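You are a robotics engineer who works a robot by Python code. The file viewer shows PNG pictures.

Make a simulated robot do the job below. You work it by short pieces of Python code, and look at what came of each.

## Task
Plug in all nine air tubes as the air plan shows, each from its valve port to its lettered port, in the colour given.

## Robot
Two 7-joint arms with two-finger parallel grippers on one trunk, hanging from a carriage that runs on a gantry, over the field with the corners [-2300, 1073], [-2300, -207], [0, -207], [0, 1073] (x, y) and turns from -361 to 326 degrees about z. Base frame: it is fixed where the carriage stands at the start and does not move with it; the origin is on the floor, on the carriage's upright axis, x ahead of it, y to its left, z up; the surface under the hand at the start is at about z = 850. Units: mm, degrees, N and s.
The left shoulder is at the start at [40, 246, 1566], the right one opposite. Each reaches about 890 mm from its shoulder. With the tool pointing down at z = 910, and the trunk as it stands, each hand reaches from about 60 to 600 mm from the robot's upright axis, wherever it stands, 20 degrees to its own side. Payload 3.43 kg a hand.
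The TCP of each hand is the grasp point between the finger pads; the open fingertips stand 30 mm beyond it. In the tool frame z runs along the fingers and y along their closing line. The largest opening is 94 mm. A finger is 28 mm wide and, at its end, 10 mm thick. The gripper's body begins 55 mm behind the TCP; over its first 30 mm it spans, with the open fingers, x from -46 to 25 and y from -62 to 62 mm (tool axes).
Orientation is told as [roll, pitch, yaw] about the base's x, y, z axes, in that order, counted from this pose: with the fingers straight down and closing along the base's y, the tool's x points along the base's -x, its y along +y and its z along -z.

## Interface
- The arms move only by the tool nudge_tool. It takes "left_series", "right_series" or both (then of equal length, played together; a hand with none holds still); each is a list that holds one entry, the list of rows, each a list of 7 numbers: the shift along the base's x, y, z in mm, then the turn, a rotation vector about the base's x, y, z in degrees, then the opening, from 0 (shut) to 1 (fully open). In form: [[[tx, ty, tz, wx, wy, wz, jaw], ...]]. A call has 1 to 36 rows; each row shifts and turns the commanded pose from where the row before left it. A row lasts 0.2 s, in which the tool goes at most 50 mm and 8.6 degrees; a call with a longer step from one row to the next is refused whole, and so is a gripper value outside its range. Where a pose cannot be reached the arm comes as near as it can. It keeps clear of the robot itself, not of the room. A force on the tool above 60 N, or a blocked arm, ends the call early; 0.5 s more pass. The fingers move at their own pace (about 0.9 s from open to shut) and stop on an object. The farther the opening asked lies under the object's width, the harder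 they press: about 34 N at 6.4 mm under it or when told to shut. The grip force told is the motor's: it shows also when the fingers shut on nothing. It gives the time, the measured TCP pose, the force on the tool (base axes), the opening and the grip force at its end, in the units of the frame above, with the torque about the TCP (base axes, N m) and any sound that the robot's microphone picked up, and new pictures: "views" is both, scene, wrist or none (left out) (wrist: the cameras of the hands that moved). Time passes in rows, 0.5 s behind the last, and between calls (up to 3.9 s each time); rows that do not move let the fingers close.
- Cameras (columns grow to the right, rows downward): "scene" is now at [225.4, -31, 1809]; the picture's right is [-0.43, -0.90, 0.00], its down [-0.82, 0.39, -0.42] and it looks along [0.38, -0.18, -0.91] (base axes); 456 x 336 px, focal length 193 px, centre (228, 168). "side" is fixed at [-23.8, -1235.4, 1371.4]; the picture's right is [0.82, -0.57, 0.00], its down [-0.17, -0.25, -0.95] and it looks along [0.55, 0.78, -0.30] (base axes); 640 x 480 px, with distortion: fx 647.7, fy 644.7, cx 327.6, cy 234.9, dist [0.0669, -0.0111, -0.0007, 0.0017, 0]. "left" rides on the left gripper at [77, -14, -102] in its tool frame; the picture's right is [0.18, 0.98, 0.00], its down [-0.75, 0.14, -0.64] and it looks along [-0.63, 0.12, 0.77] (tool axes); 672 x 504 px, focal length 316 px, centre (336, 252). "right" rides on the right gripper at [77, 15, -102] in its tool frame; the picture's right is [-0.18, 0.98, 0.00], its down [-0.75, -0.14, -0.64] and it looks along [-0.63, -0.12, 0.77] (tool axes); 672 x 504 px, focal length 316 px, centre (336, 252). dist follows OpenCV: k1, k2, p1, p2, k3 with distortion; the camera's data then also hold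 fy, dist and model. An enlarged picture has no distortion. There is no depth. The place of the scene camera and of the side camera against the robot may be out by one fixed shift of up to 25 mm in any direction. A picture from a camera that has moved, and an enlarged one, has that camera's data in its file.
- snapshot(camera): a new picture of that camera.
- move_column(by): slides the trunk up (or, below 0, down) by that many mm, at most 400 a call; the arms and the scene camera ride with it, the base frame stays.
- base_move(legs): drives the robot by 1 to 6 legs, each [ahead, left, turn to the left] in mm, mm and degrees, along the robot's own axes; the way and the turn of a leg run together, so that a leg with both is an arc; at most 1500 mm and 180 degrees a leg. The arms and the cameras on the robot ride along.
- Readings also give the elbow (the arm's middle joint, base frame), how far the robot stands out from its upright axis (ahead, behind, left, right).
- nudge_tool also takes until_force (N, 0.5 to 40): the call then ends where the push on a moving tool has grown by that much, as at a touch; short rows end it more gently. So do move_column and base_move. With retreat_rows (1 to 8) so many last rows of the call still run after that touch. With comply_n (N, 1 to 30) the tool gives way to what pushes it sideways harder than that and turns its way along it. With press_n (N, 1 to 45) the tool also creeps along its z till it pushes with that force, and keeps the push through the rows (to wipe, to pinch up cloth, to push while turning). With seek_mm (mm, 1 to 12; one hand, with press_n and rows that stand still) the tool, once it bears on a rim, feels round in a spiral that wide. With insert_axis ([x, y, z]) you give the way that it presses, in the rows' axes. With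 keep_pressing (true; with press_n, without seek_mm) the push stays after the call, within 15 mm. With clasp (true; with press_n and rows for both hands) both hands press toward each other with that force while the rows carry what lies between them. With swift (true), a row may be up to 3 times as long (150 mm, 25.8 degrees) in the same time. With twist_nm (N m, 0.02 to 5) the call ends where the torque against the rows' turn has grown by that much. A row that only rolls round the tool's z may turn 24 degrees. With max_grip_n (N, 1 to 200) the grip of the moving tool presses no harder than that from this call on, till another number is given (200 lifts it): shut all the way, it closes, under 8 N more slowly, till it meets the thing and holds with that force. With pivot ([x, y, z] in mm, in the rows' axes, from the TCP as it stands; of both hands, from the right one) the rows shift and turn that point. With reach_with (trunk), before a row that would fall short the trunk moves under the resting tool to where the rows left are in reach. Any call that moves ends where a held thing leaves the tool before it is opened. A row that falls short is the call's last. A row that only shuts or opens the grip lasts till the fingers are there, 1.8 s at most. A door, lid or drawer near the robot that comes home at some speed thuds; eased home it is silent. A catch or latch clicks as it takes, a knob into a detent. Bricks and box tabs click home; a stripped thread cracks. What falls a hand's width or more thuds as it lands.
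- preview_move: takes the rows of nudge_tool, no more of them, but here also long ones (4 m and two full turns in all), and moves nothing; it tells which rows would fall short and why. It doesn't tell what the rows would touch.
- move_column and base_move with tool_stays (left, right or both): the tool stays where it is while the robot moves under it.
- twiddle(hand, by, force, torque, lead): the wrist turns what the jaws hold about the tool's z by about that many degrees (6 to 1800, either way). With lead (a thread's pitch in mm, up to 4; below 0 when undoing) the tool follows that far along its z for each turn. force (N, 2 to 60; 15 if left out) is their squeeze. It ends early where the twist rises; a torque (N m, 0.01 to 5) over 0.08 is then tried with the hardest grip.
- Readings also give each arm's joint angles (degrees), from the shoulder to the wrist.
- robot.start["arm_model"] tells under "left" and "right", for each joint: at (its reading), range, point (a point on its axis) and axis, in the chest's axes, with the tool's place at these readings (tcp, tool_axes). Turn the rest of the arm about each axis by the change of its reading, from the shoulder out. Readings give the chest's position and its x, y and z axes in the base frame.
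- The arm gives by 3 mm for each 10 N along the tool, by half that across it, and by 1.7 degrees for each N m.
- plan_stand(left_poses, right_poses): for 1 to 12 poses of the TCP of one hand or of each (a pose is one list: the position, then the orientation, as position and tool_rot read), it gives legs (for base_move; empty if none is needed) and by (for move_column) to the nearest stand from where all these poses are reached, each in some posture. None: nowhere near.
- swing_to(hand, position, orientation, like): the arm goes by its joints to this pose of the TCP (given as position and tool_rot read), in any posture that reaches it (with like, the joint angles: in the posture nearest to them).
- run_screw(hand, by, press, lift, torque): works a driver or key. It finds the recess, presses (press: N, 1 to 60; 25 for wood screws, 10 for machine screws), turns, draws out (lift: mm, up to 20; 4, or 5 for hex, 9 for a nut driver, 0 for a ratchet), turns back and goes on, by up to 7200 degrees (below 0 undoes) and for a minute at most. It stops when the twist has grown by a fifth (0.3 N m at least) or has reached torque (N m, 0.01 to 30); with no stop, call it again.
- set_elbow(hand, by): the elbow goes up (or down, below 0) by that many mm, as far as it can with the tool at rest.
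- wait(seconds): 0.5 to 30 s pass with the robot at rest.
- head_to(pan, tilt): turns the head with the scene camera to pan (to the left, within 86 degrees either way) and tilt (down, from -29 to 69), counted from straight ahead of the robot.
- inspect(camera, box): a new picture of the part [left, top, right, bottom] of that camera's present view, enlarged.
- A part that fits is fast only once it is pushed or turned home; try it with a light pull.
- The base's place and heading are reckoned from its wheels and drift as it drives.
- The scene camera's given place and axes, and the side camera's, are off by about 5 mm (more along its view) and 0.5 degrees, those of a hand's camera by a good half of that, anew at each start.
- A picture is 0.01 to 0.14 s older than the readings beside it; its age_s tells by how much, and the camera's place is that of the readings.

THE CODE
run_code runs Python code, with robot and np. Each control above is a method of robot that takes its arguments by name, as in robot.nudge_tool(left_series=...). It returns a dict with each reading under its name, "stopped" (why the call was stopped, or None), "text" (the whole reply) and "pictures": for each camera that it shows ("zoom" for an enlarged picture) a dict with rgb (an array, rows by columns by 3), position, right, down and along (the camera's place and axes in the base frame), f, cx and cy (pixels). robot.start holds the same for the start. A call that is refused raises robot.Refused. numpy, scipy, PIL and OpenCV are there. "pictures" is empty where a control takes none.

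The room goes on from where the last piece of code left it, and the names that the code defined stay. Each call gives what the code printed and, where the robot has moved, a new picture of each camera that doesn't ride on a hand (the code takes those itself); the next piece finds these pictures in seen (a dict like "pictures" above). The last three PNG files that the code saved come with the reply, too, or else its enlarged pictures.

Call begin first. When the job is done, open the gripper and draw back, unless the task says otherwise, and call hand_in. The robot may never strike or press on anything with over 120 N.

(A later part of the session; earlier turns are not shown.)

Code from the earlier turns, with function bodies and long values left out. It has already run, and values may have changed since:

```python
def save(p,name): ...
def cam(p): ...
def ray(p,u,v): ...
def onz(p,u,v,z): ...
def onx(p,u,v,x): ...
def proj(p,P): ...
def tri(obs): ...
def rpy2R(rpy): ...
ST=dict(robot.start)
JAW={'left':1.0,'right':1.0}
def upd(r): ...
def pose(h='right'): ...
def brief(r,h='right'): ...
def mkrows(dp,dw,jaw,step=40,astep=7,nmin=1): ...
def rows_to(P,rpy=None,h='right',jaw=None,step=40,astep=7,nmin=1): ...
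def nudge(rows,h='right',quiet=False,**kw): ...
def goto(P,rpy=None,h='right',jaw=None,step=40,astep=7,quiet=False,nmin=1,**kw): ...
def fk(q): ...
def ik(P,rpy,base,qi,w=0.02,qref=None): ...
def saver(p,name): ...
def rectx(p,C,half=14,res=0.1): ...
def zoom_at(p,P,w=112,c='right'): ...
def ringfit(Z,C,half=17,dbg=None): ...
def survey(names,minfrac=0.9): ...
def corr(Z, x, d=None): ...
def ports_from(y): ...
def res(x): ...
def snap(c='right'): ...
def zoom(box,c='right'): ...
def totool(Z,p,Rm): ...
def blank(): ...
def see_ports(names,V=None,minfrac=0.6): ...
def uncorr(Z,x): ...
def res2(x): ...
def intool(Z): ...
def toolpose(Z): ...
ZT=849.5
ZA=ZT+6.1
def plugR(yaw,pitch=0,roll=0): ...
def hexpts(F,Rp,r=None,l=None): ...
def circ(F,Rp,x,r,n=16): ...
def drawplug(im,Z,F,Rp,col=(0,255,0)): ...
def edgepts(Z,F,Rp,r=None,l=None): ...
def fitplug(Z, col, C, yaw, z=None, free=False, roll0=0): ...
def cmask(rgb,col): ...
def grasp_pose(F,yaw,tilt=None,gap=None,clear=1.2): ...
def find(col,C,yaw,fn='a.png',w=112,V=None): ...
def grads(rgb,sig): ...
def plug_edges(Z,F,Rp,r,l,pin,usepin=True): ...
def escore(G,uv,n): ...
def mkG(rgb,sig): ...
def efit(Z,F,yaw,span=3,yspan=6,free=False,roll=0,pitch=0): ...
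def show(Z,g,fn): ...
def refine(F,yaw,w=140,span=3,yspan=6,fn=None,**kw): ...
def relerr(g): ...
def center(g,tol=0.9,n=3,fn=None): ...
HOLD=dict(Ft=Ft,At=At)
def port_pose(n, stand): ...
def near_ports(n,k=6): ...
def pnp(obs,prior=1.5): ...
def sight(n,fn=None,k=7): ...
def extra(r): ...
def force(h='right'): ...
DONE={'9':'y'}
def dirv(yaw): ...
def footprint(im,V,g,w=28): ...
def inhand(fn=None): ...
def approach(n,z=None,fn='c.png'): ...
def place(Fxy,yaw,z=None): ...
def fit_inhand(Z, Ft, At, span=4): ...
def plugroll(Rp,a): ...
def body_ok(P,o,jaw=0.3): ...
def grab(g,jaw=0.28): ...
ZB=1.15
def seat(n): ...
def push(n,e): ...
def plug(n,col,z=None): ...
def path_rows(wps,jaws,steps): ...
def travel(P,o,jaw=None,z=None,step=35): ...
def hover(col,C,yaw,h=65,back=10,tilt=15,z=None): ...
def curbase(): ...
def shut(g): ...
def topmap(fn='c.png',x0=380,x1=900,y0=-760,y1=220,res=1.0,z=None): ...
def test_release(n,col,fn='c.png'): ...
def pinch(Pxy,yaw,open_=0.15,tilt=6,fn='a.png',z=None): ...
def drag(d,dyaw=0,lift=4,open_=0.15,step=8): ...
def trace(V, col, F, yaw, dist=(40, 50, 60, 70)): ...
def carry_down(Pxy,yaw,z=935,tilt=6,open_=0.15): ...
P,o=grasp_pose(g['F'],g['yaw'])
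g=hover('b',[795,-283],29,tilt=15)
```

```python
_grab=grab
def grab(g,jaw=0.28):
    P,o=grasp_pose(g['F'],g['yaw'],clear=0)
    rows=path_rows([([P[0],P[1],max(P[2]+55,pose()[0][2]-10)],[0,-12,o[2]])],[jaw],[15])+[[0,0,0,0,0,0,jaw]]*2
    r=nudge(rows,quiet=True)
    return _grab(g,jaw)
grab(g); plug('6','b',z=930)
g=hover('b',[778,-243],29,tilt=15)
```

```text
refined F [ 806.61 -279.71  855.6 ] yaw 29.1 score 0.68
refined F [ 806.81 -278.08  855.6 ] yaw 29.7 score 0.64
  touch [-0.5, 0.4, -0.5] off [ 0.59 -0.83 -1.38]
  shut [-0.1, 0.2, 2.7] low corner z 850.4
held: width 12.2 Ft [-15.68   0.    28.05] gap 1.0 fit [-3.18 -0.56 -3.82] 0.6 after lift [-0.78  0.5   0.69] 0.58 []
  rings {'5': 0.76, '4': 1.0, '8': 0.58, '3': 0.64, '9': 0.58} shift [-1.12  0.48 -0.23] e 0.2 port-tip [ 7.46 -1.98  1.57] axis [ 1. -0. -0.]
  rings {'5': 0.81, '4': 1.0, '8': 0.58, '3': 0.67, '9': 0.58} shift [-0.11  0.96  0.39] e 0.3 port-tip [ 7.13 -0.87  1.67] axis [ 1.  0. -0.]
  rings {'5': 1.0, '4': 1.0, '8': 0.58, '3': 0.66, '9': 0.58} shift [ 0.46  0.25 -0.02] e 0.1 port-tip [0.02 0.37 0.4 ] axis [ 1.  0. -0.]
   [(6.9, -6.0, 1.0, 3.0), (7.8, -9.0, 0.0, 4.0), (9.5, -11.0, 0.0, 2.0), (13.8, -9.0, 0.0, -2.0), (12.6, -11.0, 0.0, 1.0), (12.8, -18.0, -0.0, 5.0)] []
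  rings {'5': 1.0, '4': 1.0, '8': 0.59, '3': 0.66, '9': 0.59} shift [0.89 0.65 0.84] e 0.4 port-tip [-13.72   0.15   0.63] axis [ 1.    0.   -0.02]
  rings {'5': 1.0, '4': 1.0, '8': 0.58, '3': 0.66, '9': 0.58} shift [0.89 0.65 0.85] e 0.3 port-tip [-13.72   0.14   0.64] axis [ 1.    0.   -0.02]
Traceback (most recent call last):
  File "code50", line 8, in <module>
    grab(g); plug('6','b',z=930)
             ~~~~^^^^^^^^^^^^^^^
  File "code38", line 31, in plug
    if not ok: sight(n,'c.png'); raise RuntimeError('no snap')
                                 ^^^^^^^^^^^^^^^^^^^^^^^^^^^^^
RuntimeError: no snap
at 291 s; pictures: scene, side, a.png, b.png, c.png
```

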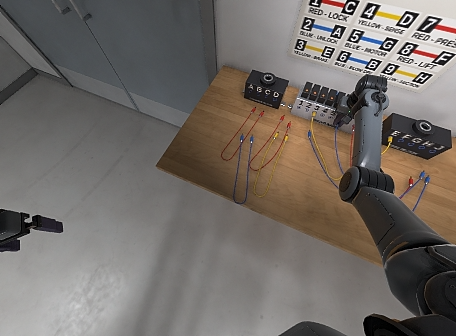

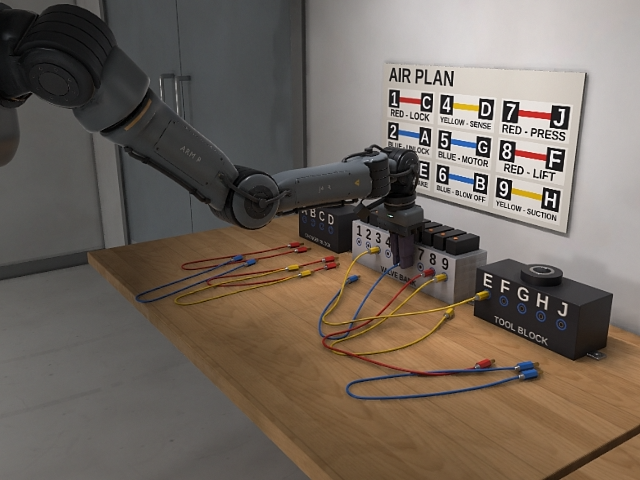

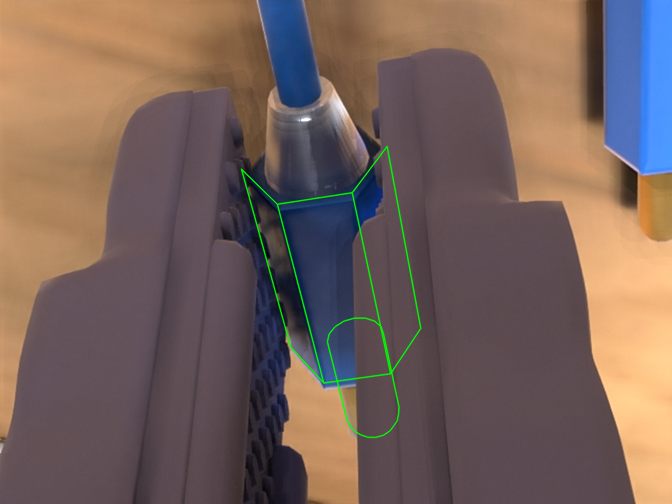

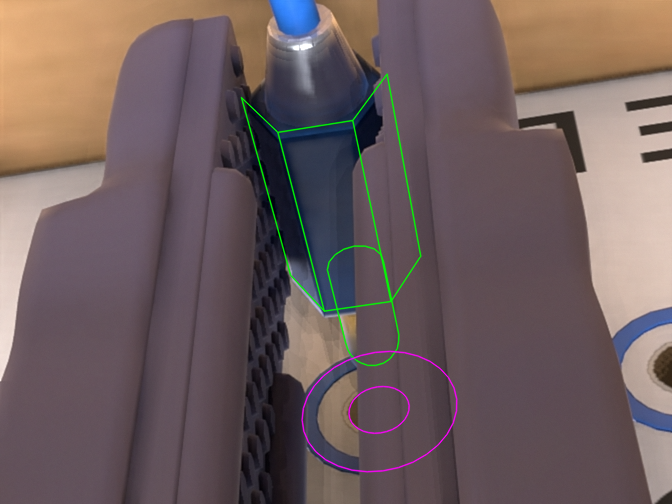

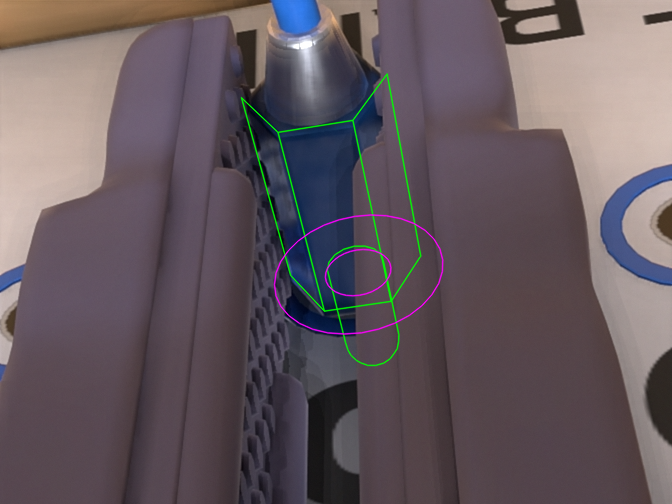

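```python
SND=[]
def upd(r):
    for k,v in r.items():
        if k not in('pictures',): ST[k]=v
    for l in r['text'].split('\n'):
        if 'heard' in l: SND.append((r.get('time_s'),l))
    return r
for i in range(2):
    r=nudge([[0.7,0,0.3,0,0,0,0]]*2,quiet=True); print(force(),SND); sight('6')
F=force()
for i in range(12):
    if F[0]>7.5: break
    dx=-np.clip((9-F[0])/3.2,1,4); dz=np.clip(dx*0.15+F[2]/8,-1.2,0.8)
    r=nudge([[dx,0,dz,0,0,0,0]],quiet=True); F=force(); print(F,r['right_position'])
e=sight('6','a.png'); print(SND)
```

```text
[-20.3   1.3   4.7] []
  rings {'5': 1.0, '4': 1.0, '8': 0.59, '3': 0.66, '9': 0.58} shift [0.65 0.43 1.41] e 0.3 port-tip [-13.82   0.12   0.83] axis [ 1.    0.   -0.02]
[-23.6  -0.8   5.8] []
  rings {'5': 1.0, '4': 1.0, '8': 0.59, '3': 0.64, '9': 0.58} shift [ 1.27  0.65 -0.3 ] e 0.1 port-tip [-14.15   0.11   1.25] axis [ 1.    0.   -0.03]
[-14.6   1.2   1.2] [849.9, -281.2, 930.8]
[-2.6  2.  -4.8] [849.6, -281.3, 930.6]
[ 6.3  3.1 -7.6] [847.2, -281.8, 930.8]
[ 6.   1.8 -5. ] [847.1, -281.8, 930.6]
[ 9.1  2.2 -6. ] [847.1, -282.2, 929.7]
  rings {'5': 1.0, '4': 1.0, '8': 0.59, '3': 0.67, '9': 0.58} shift [-0.78  0.13  0.87] e 0.2 port-tip [-13.4    0.12   0.84] axis [1. 0. 0.]
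[]
at 298 s; pictures: scene, side, a.png
```

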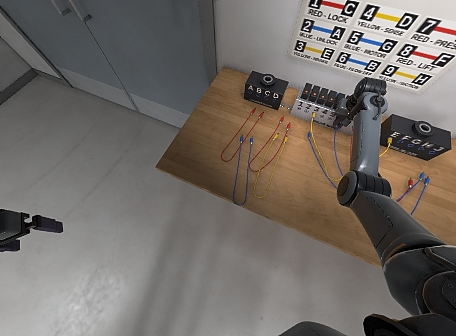

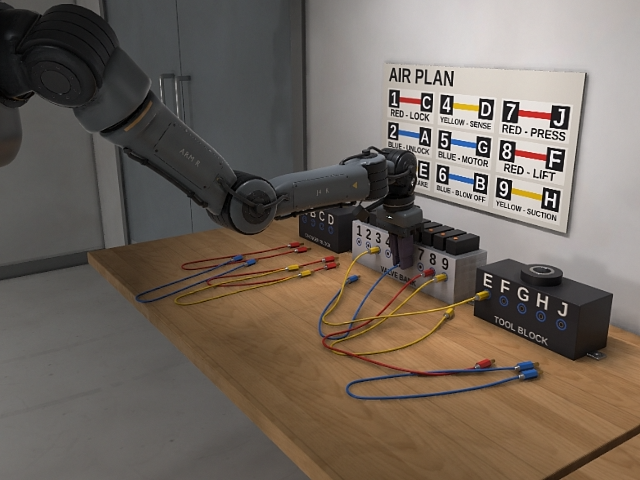

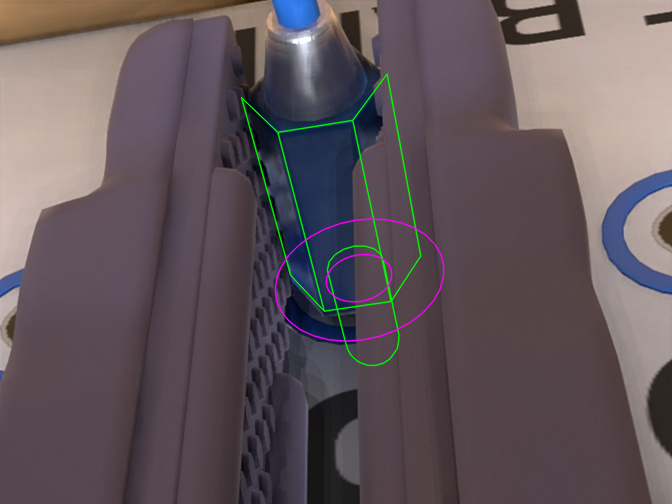

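```python
for i in range(6):
    F=force(); print(F)
    if abs(F[2])<2 and F[0]>8: break
    nudge([[-np.clip((9.5-F[0])/4,-1,1.2),np.clip(F[1]/8,-.5,.5),np.clip(F[2]/5,-1,1),0,0,0,0]],quiet=True)
e=sight('6'); print(SND)
if e[0]<-13:
    nudge([[2.5,0,0.6,0,0,0,0]],quiet=True); nudge([[0,0,0,0,0,0,0.23]],quiet=True)
    r=nudge([[-2,0,10,0,0,0,0.23]]*4+[[-15,0,3,0,-2,0,0.5]]*2,quiet=True); DONE['6']='b'
    S=zoom([375,240,455,300],'side'); save(S,'b.png')
    travel([760,-240,965],[0,-18,10],jaw=0.7); V=snap(); save(V,'a.png'); topmap()
```

```text
[ 8.5  2.9 -6.4]
[ 7.1  2.4 -3.4]
[ 5.  -0.4  0.4]
[ 8.6 -0.8 -3.3]
[ 8.6 -0.1 -1.4]
  rings {'5': 1.0, '4': 1.0, '8': 0.6, '3': 0.67, '9': 0.58} shift [-0.09 -0.07  0.11] e 0.1 port-tip [-13.07   0.11   0.88] axis [1.   0.   0.01]
[]
at 306 s; pictures: scene, side, b.png, a.png, c.png
```

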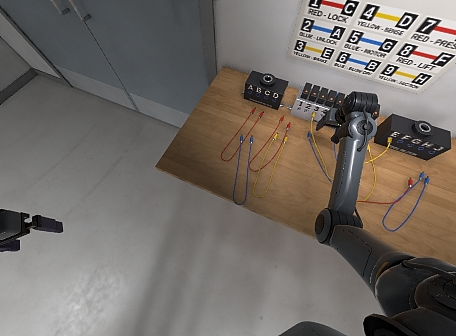

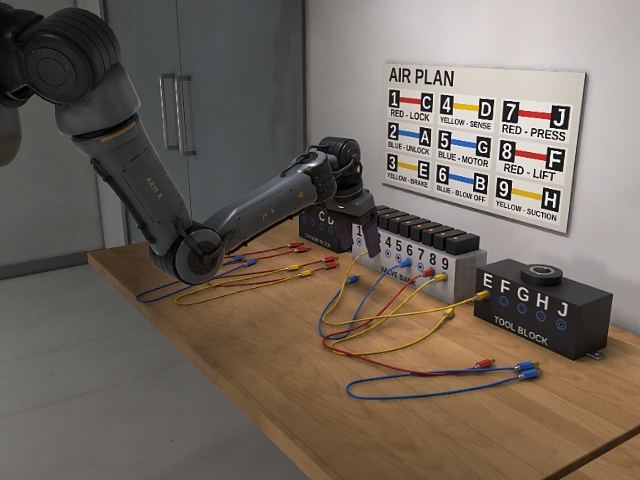

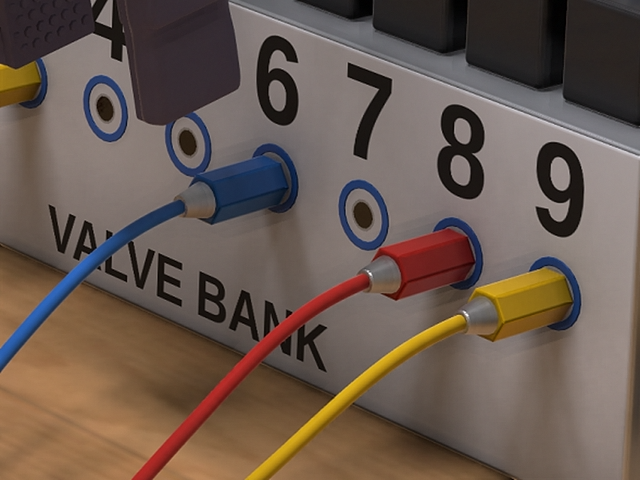

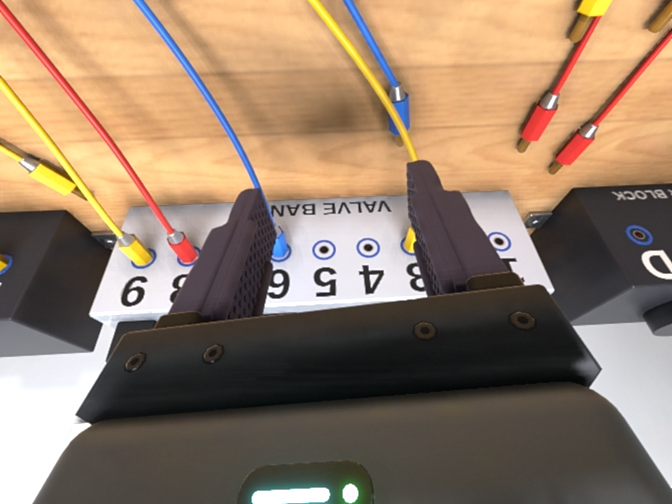

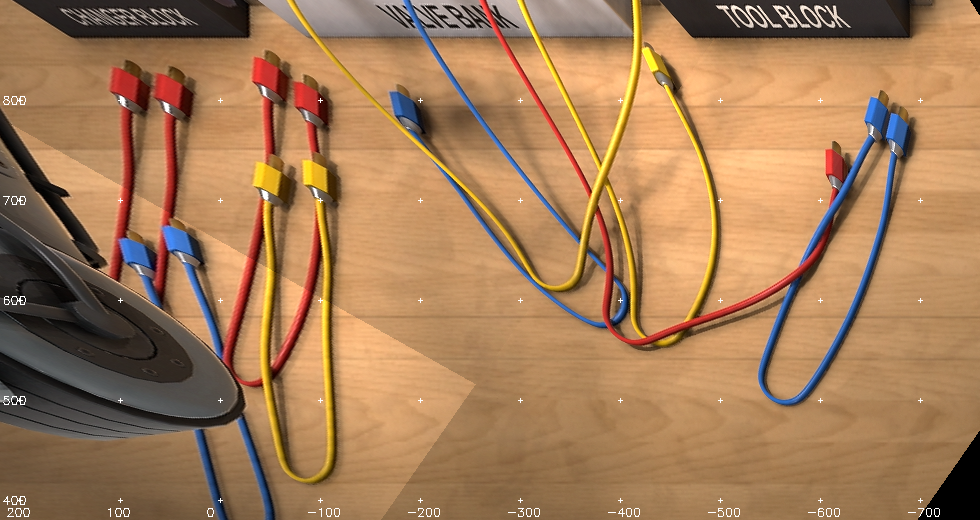

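```python
def push(n,e):
    n0=len(SND)
    r=nudge([[1,e[1]*.8,e[2]*.8,0,0,0,0]]+mkrows([max(1,e[0]-2),0,0],[0,0,0],0,2),until_force=6,quiet=True)
    e=sight(n); log=[]
    if np.hypot(e[1],e[2]-ZB)>1.3 and e[0]>-1:
        r=nudge([[0,e[1]*.7,(e[2]-ZB)*.7,0,0,0,0]],quiet=True); e=sight(n)
    x0=ST['right_position'][0]+e[0]
    for i in range(18):
        F=force(); depth=ST['right_position'][0]-x0; log.append((round(depth,1),*F.round(0).tolist()))
        if len(SND)>n0 or F[0]<-18 or (depth<3 and F[0]<-8) or ST['right_grip_width']<HOLD.get('w',0)-0.8: break
        dy=np.clip(F[1]/8,-.6,.6) if abs(F[1])>1.2 else 0; dz=np.clip(F[2]/5,-.8,.8) if abs(F[2])>1.2 else 0
        if 5<depth<12: dz+=0.15
        r=nudge([[1.05,dy/2,dz/2,0,0,0,0]]*2,quiet=True)
    print('  ',[tuple(float(a) for a in l) for l in log[-6:]],SND[n0:])
    ok=any('snap' in h for t,h in SND[n0:])
    e=seat(n) if ok else sight(n)
    return ok,e
g=hover('b',[778,-662],-25,tilt=15)
```

```text
plug F [ 788.95 -663.92  855.6 ] yaw -15.6 roll 5.0 err 0.31 area 281
refined F [ 788.9  -663.91  855.6 ] yaw -15.2 score 0.64
at 310 s; pictures: scene, side, a.png, b.png
```

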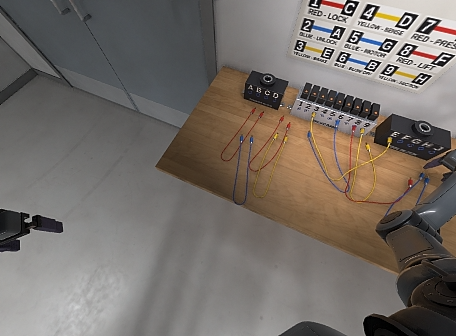

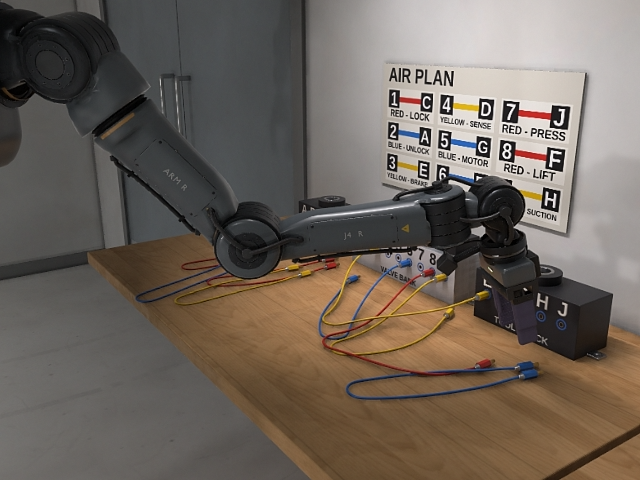

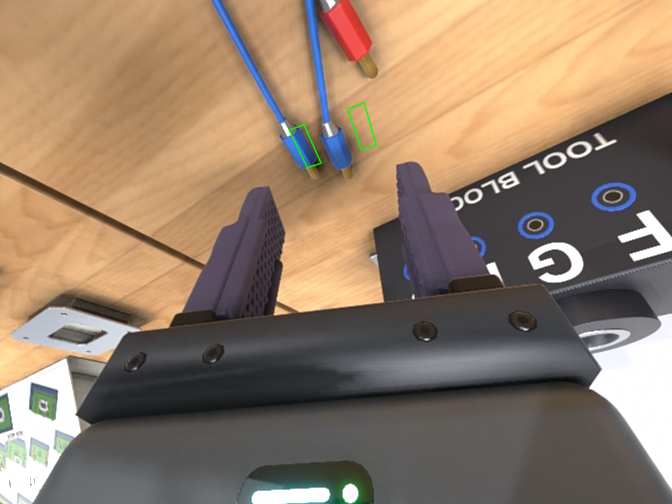

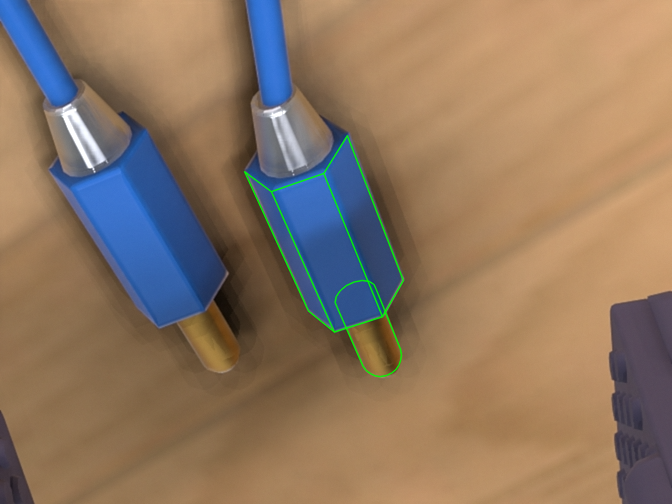

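```python
def grab_tight(g,off,jaw=0.255,tol=1.0):
    # come down with the hand 'off' mm to the plug's left (+) or right (-), then centre on the table
    def want(g,clear=0):
        P,o=grasp_pose(g['F'],g['yaw'],clear=clear); return P+plugR(g['yaw'])[:,1]*off,o
    P,o=want(g)
    if not body_ok(P,o): raise RuntimeError('body too near the block')
    nudge(path_rows([([P[0],P[1],P[2]+50],[0,-12,o[2]])],[jaw],[15])+[[0,0,0,0,0,0,jaw]]*2,quiet=True)
    r=goto(P+[0,0,16],o,jaw=jaw,step=10,until_force=5,quiet=True)
    if r['stopped']: brief(r); raise RuntimeError('touch on the way down')
    for i in range(4):
        g=refine(g['F'],g['yaw'],span=3,yspan=3); P,o=want(g); d=P-toolpose(g['Z'])[0]; dl=plugR(g['yaw']).T@d; print('  above, off',dl)
        if abs(dl[1])<tol*1.5 and abs(dl[0])<3: break
        nudge([[d[0]*.8,d[1]*.8,0,0,0,0,jaw]],quiet=True)
    r=nudge(mkrows([d[0]*.7,d[1]*.7,d[2]+11],[0,0,0],jaw,3)+[[0,0,-1.5,0,0,0,jaw]]*11,until_force=4,quiet=True)
    low=(pose()[0]+pose()[1]@np.array([14,0,30]))[2]; print('  down: low corner %.1f'%low,r['right_contact_force'])
    g=refine(g['F'],g['yaw'],span=4.5,yspan=6,fn='a.png')
    return g,low
def settle(g):
    jaw=JAW['right']
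    for i in range(4):
        d=relerr(g)-[0,0,1.2]; dl=plugR(g['yaw']).T@d; print('  off',dl)
        if abs(dl[0])<1.6 and abs(dl[1])<2.5 and i+ (dl[2]>-2)>0: break
        nudge([[0,0,2,0,0,0,jaw]]+mkrows([d[0]*.85,d[1]*.85,0],[0,0,0],jaw,3)+[[0,0,-1,0,0,0,jaw]]*7,until_force=3,quiet=True)
        g=refine(g['F'],g['yaw'],span=3,yspan=3)
    show(g['Z'],g,'b.png')
    if g['score']<0.52 or abs(dl[0])>2.5 or dl[2]<-2.2: raise RuntimeError('not sure of the grasp')
    return g
g2=efit(g['Z'],onz(g['Z'],195,300,ZA+1),-15,4,9); print(plugR(g['yaw']).T@(g2['C']-g['C']),g2['yaw'],g2['score'])
GAP=4.8
g,low=grab_tight(g,4.0)
```

```text
[-10.4 -22.1   1. ] -12.54915358275838 0.7070957465122821
refined F [ 788.98 -664.65  855.6 ] yaw -15.4 score 0.70
  above, off [  2.1   -0.12 -16.21]
  down: low corner 856.9 [0.6, 0.2, 1.5]
refined F [ 788.14 -664.9   855.6 ] yaw -15.2 score 0.69
at 314 s; pictures: scene, side, a.png
```

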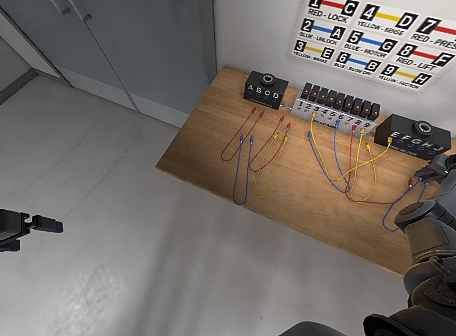

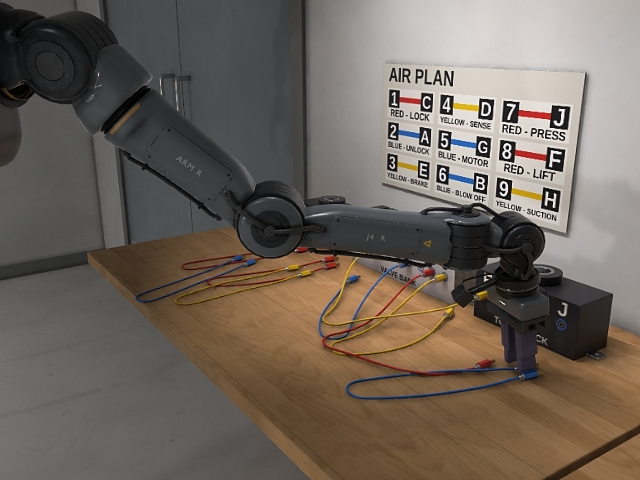

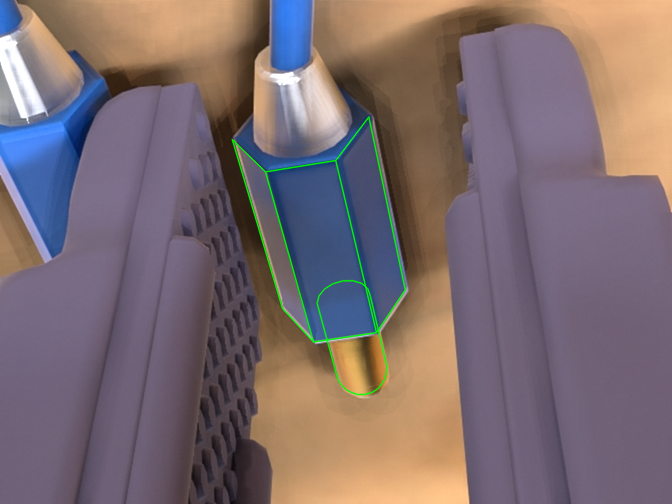

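```python
n_=plugR(g['yaw'])[:,1]; jw=JAW['right']
r=nudge([[0,0,0.7,0,0,0,jw]]+mkrows(-n_*6.0,[0,0,0],jw,2)+mkrows(n_*2.5,[0,0,0],jw,2),until_force=5)
r=nudge([[0,0,-1.2,0,0,0,jw]]*10,until_force=3)
g=refine(g['F'],g['yaw'],span=4.5,yspan=6,fn='a.png')
g=settle(g)
```

```text
t 316.3 pos [766.5, -657.8, 890.0] rot [0.0, -8.2, -15.1] F [0.7, 0.2, 0.4] w 23.6 gf 0.1 elb [432.7, -464.5, 1116.5] stopped None
t 317.5 pos [765.3, -657.5, 888.4] rot [0.1, -8.2, -15.1] F [0.1, 0.0, -0.6] w 23.6 gf 0.0 elb [432.7, -464.5, 1116.5] stopped stopped in row 4 (right hand): the force on the tool changed by as much as was asked; the commanded pose now lies on the row's line, as far along as the tool got
refined F [ 788.12 -663.61  855.6 ] yaw -15.3 score 0.67
  off [ 0.79 -0.57 -8.35]
refined F [ 787.96 -663.05  855.6 ] yaw -14.7 score 0.67
  off [-0.9  -0.06 -7.99]
Traceback (most recent call last):
  File "code55", line 6, in <module>
    g=settle(g)
  File "code54", line 27, in settle
    if g['score']<0.52 or abs(dl[0])>2.5 or dl[2]<-2.2: raise RuntimeError('not sure of the grasp')
                                                        ^^^^^^^^^^^^^^^^^^^^^^^^^^^^^^^^^^^^^^^^^^^
RuntimeError: not sure of the grasp
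at 320 s; pictures: scene, side, a.png, b.png
```

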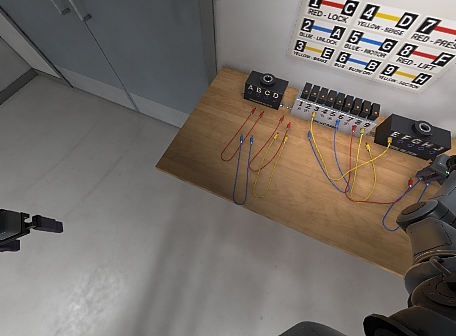

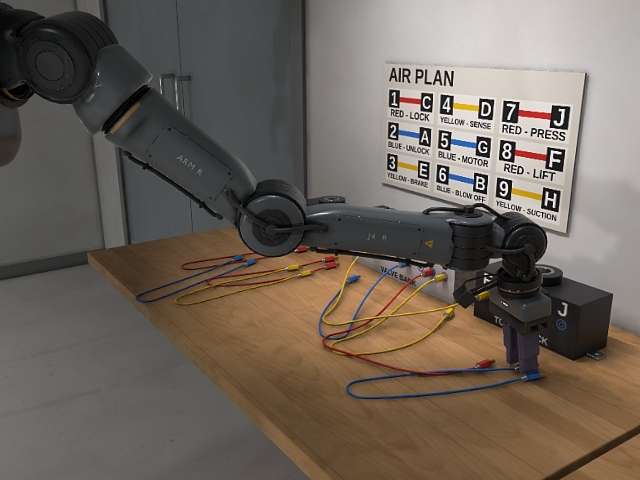

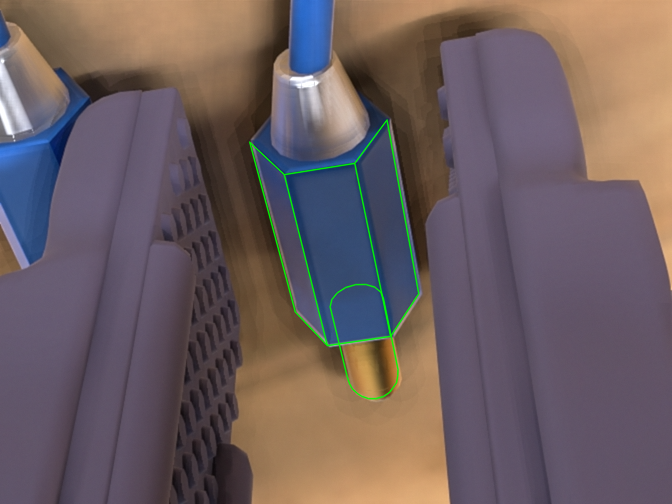

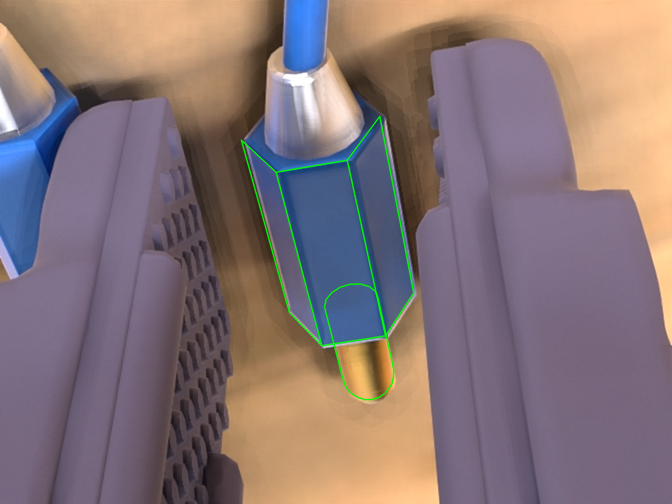

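```python
r=nudge([[0,0,0.5,0,0,0,0.32],[0,0,0,0,0,0,0.40],[0,0,0,0,0,0,0.48],[0,0,0,0,0,0,0.56],[0,0,0,0,0,0,0.56]])
r=nudge([[0,0,0,0,0,0,0.235]])
r=nudge([[0,0,-1.2,0,0,0,0.235]]*11,until_force=3)
g=refine(g['F'],g['yaw'],span=4.5,yspan=6,fn='a.png')
g=settle(g); save(snap(),'c.png')
```

```text
t 321.1 pos [768.6, -659.1, 889.6] rot [-0.1, -8.0, -15.1] F [-0.1, 0.5, 1.0] w 52.4 gf 0.1 elb [434.5, -464.3, 1116.2] stopped None
t 322.1 pos [768.6, -659.1, 889.6] rot [-0.1, -8.0, -15.1] F [0.0, -0.4, 0.8] w 22.2 gf 0.1 elb [434.5, -464.3, 1116.2] stopped None
t 324.6 pos [766.7, -658.2, 882.2] rot [-0.1, -7.9, -15.1] F [-0.6, -0.4, 0.4] w 22.2 gf 0.1 elb [435.4, -466.7, 1118.6] stopped stopped in row 10 (right hand): the force on the tool changed by as much as was asked; the commanded pose now lies on the row's line, as far along as the tool got
refined F [ 789.02 -664.15  855.6 ] yaw -15.0 score 0.68
  off [-0.03 -1.04 -1.39]
at 325 s; pictures: scene, side, a.png, b.png, c.png
```

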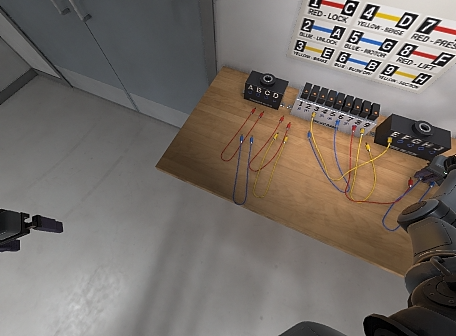

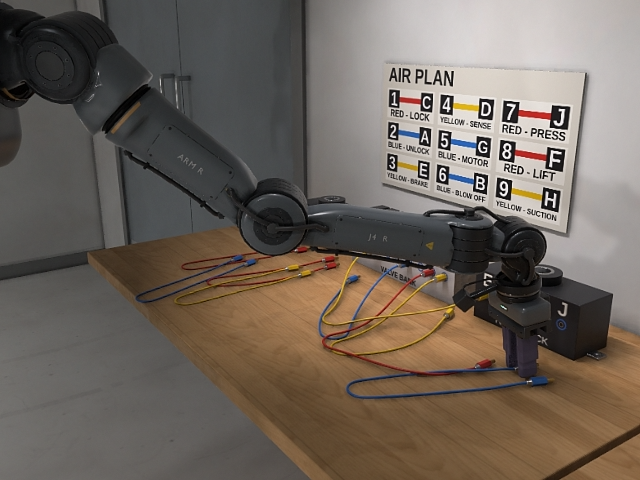

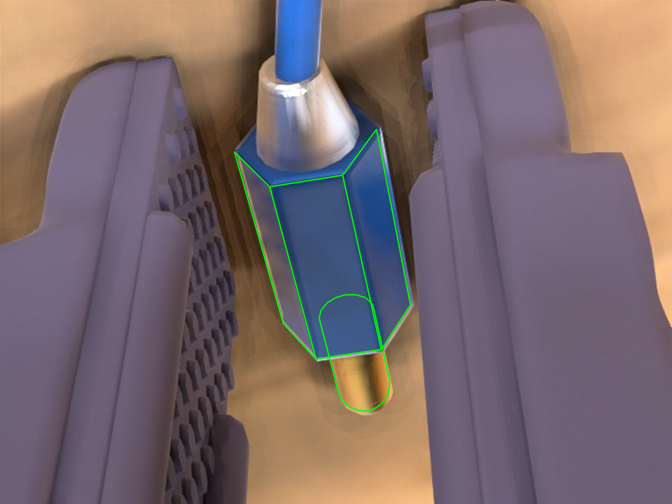

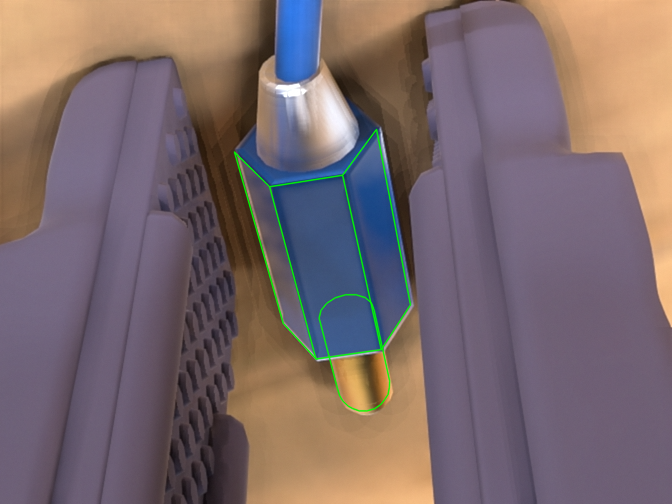

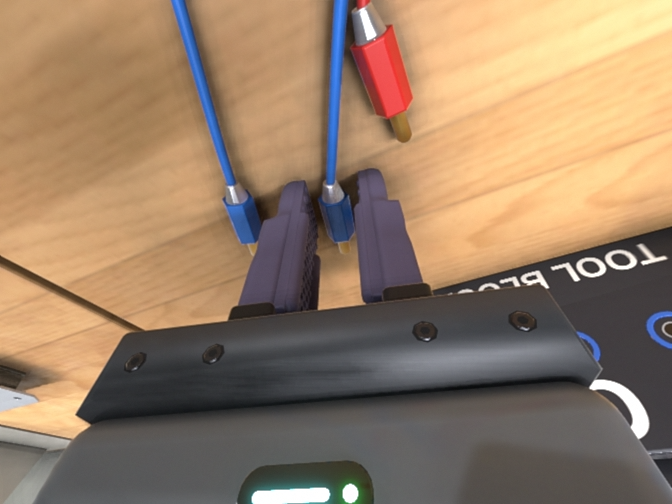

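```python
shut(g); plug('5','b',z=970)
topmap('a.png')
```

```text
shut [0.5, 0.0, 2.1] low corner z 850.8
held: width 12.7 Ft [-17.52   0.    28.34] gap 3.5 fit [-1.23 -0.39 -0.57] 0.6 after lift [ 0.54 -0.11  0.93] 0.7 []
  rings {'4': 0.78, '3': 0.67, '7': 1.0, '2': 1.0, '8': 0.57} shift [-0.07  1.33  0.08] e 0.3 port-tip [ 6.9  -1.24  2.32] axis [ 1. -0.  0.]
  rings {'4': 0.83, '3': 0.66, '7': 1.0, '2': 1.0, '8': 0.57} shift [-0.15 -0.16  1.13] e 1.1 port-tip [ 6.77 -0.47  1.64] axis [ 1.   -0.01  0.  ]
  rings {'4': 1.0, '3': 0.66, '7': 1.0, '2': 1.0, '8': 0.56} shift [-0.41 -0.06  0.07] e 0.4 port-tip [1.16 0.54 0.95] axis [ 1. -0.  0.]
   [(4.7, -3.0, 0.0, -0.0), (7.9, -2.0, -2.0, -2.0), (8.7, -6.0, -3.0, 0.0), (9.1, -6.0, -2.0, 1.0), (11.0, -12.0, -2.0, 5.0), (12.7, -9.0, -1.0, 2.0)] [(345.2, 'heard: snap')]
  rings {'4': 1.0, '3': 0.67, '7': 1.0, '2': 1.0, '8': 0.58} shift [0.06 0.79 0.56] e 0.1 port-tip [-14.28   0.07   0.86] axis [ 1.    0.   -0.01]
  seated with [-18.7  -3.1   4.1]
  rings {'4': 1.0, '3': 0.67, '7': 1.0, '2': 1.0, '8': 0.58} shift [-0.84  1.11 -0.22] e 0.2 port-tip [-14.2    0.06   0.67] axis [1. 0. 0.]
  pull [ 3.7 -0.4 -5.8]
released 5 [] None
at 358 s; pictures: scene, side, b.png, c.png, a.png
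```

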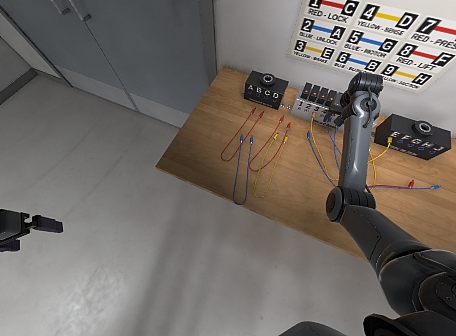

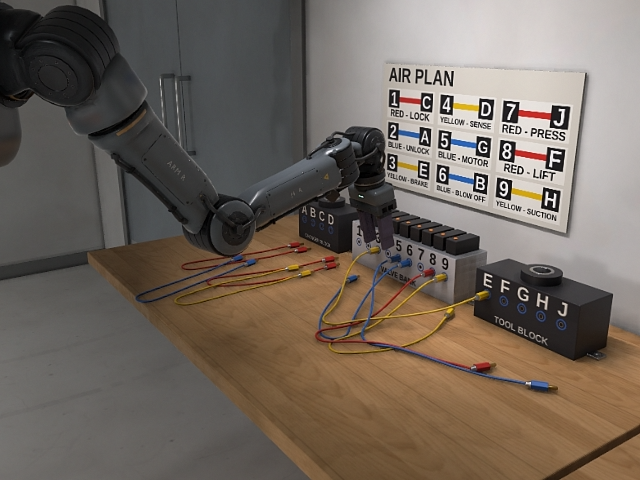

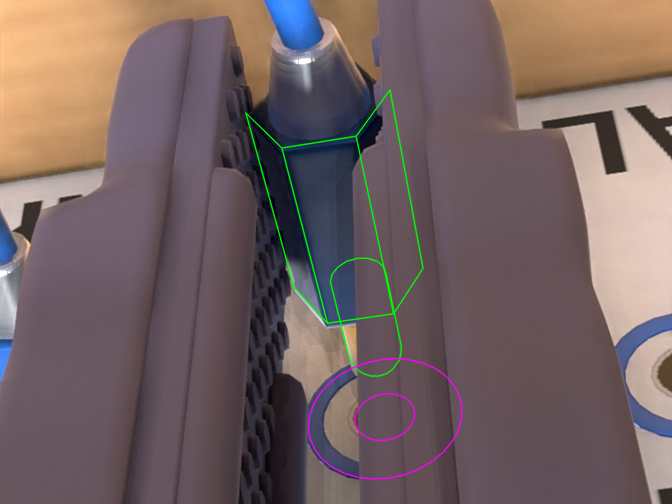

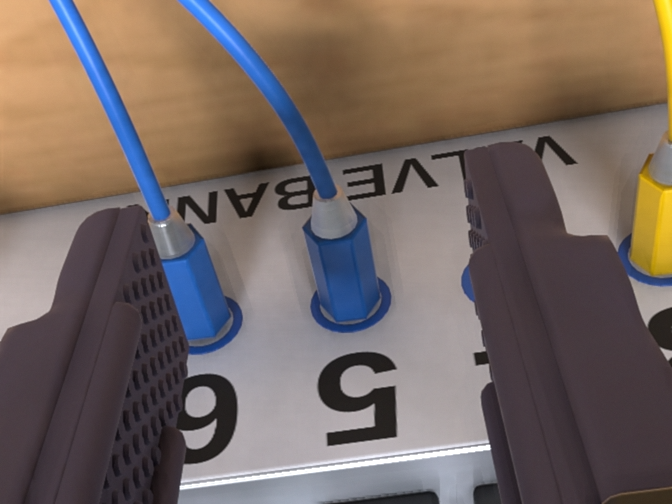

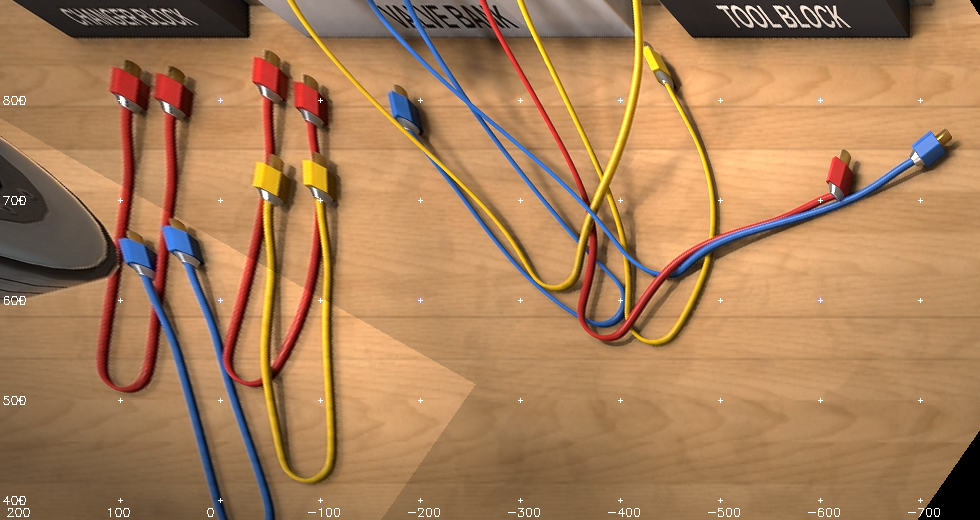

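```python
g=hover('r',[724,-621],-15,tilt=15)
```

```text
plug F [ 732.6  -627.11  855.6 ] yaw -15.9 roll -22.4 err 0.34 area 270
refined F [ 732.22 -626.85  855.6 ] yaw -15.9 score 0.37
at 361 s; pictures: scene, side, a.png, b.png
```

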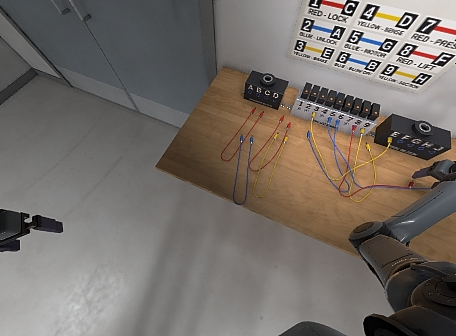

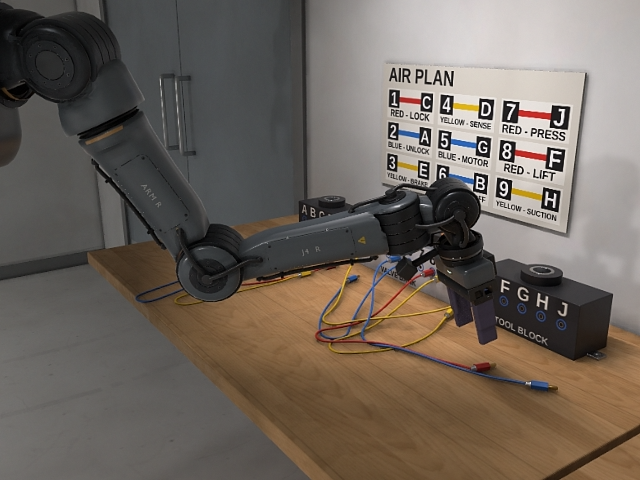

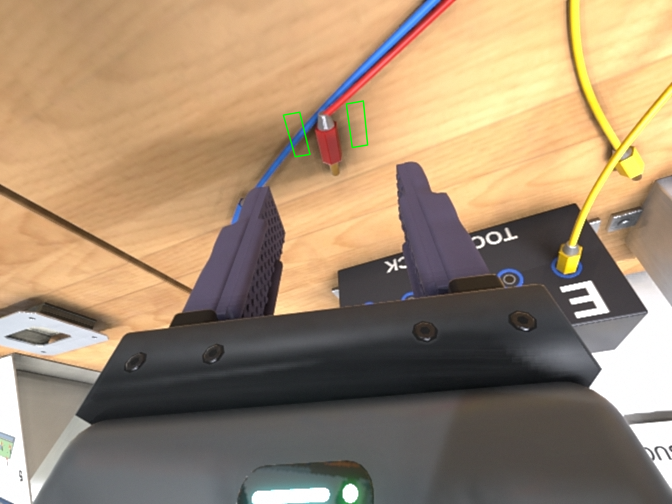

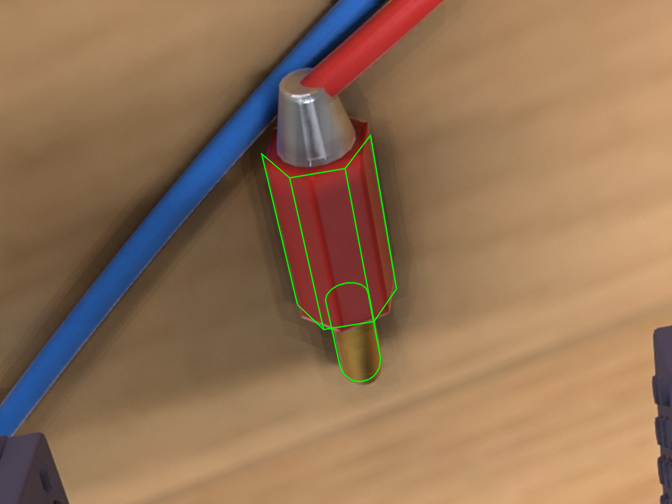

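```python
V=snap()
a=onz(V,268,176,852.5); b=onz(V,285,154,852.5); c=onz(V,258,188,852.5); print(a,b,c)
d=c-b; ya=np.degrees(np.arctan2(d[1],d[0])); print(ya)
travel([a[0]-5,a[1],940],[0,-10,ya],jaw=0.2,z=945)
V=snap(); save(V,'a.png')
```

```text
[ 727.98 -675.08  852.5 ] [ 717.44 -654.36  852.5 ] [ 734.12 -688.11  852.5 ]
-63.706755481203636
at 364 s; pictures: scene, side, a.png
```

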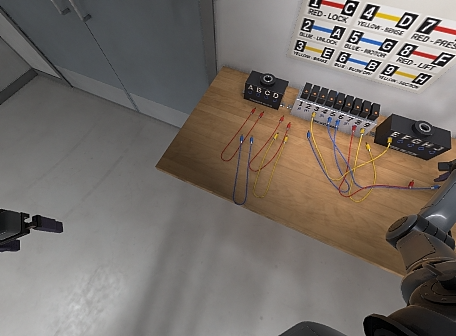

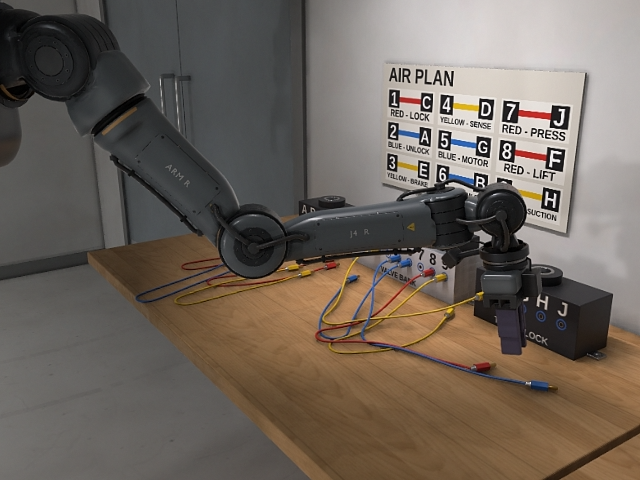

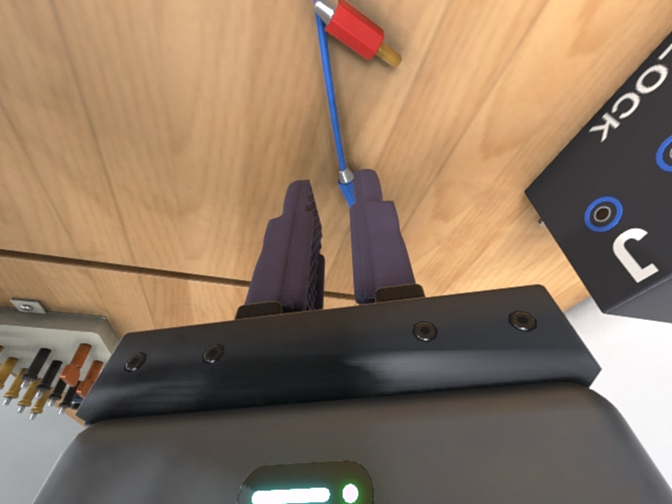

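```python
a=onz(V,338,140,854); print(a,onz(V,343,170,855))
pinch(a[:2],-63,open_=0.18)
drag([-48,-5],-10,lift=3)
g=hover('r',[724,-624],-15,tilt=15)
S=zoom([440,340,560,410],'side'); save(S,'c.png')
```

```text
[ 727.73 -678.47  854.  ] [ 736.55 -697.35  855.  ]
pinch at [727.1, -674.9, 880.9] want [ 726.31 -675.67  881.3 ] True
width 2.9 33.8
drag 2.9 []
plug F [ 706.94 -625.09  855.6 ] yaw -11.5 roll 7.8 err 0.19 area 390
refined F [ 706.65 -625.12  855.6 ] yaw -11.3 score 0.53
at 377 s; pictures: scene, side, a.png, b.png, c.png
```

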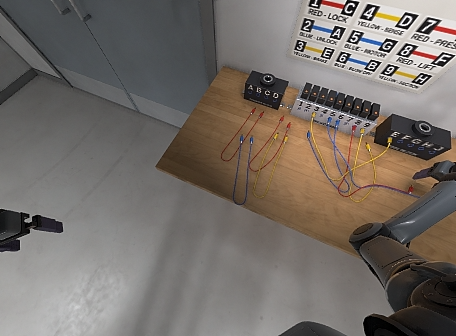

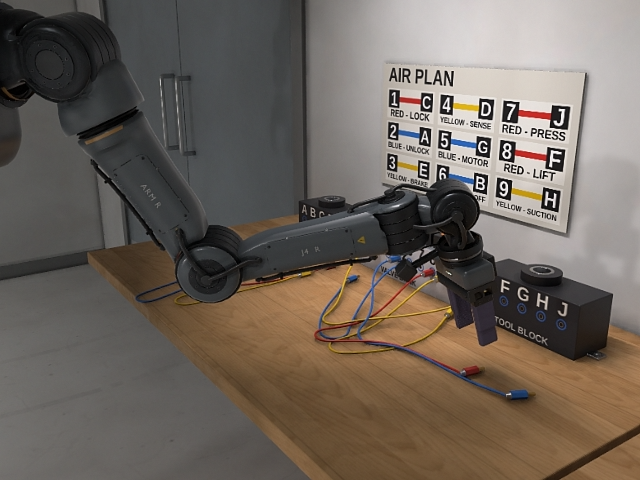

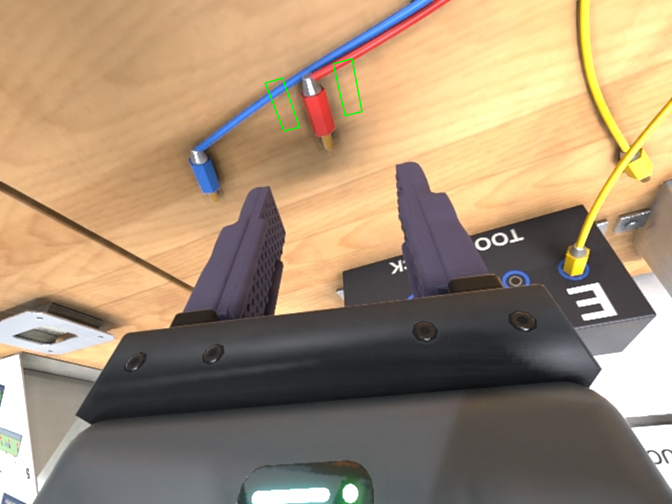

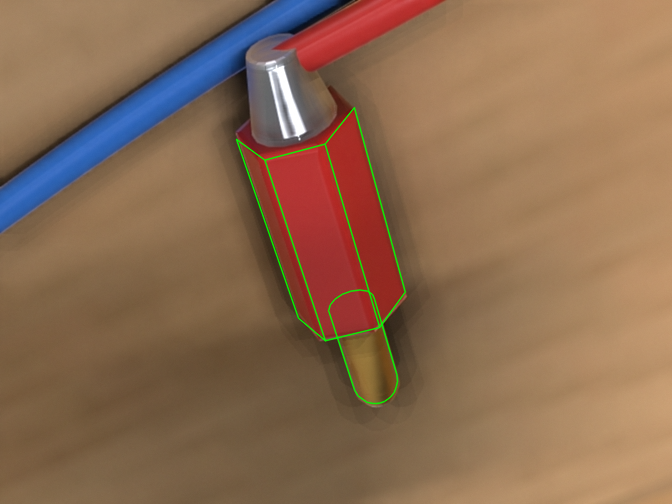

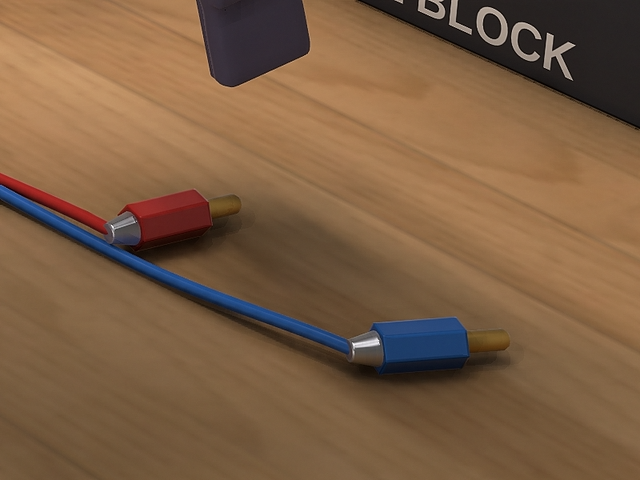

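```python
def grab_fwd(g,gap=-5,jaw=0.28):
    P,o=grasp_pose(g['F'],g['yaw'],clear=0,gap=gap)
    nudge(path_rows([([P[0],P[1],P[2]+50],[0,-12,o[2]])],[jaw],[15])+[[0,0,0,0,0,0,jaw]]*2,quiet=True)
    r=goto(P+[0,0,16],o,jaw=jaw,step=10,until_force=5,quiet=True)
    if r['stopped']: brief(r); raise RuntimeError('touch on the way down')
    d=P-pose()[0]
    r=nudge(mkrows(d+[0,0,4],[0,0,0],jaw,4)+[[0,0,-1,0,0,0,jaw]]*8,until_force=3,quiet=True)
    p,Rm=pose(); print('  low corner %.1f'%(p+Rm@np.array([14,0,30]))[2]); save(zoom([238,130,438,280]),'a.png')
    Ft=Rm.T@(g['F']-p); At=Rm.T@g['R'][:,0]; Ft[1]=0; At[1]=0; At/=np.linalg.norm(At); HOLD.update(Ft=Ft,At=At)
    r=nudge([[0,0,0,0,0,0,0]],quiet=True); r=nudge([[0,0,5,0,0,0,0]]*2+[[0,0,10,0,0,0,0]]*2,quiet=True); print('  width',r['right_grip_width'])
    if not 10<r['right_grip_width']<14.5: raise RuntimeError('odd grasp')
grab_fwd(g)
place([815,-565],-15,z=915)
g=hover('r',[803,-562],-15,tilt=15)
topmap()
```

```text
low corner 850.4
  width 12.3
placed []
plug F [ 815.22 -565.36  855.6 ] yaw -13.6 roll 5.7 err 0.27 area 277
refined F [ 814.99 -565.39  855.6 ] yaw -13.5 score 0.64
at 391 s; pictures: scene, side, a.png, b.png, c.png
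```

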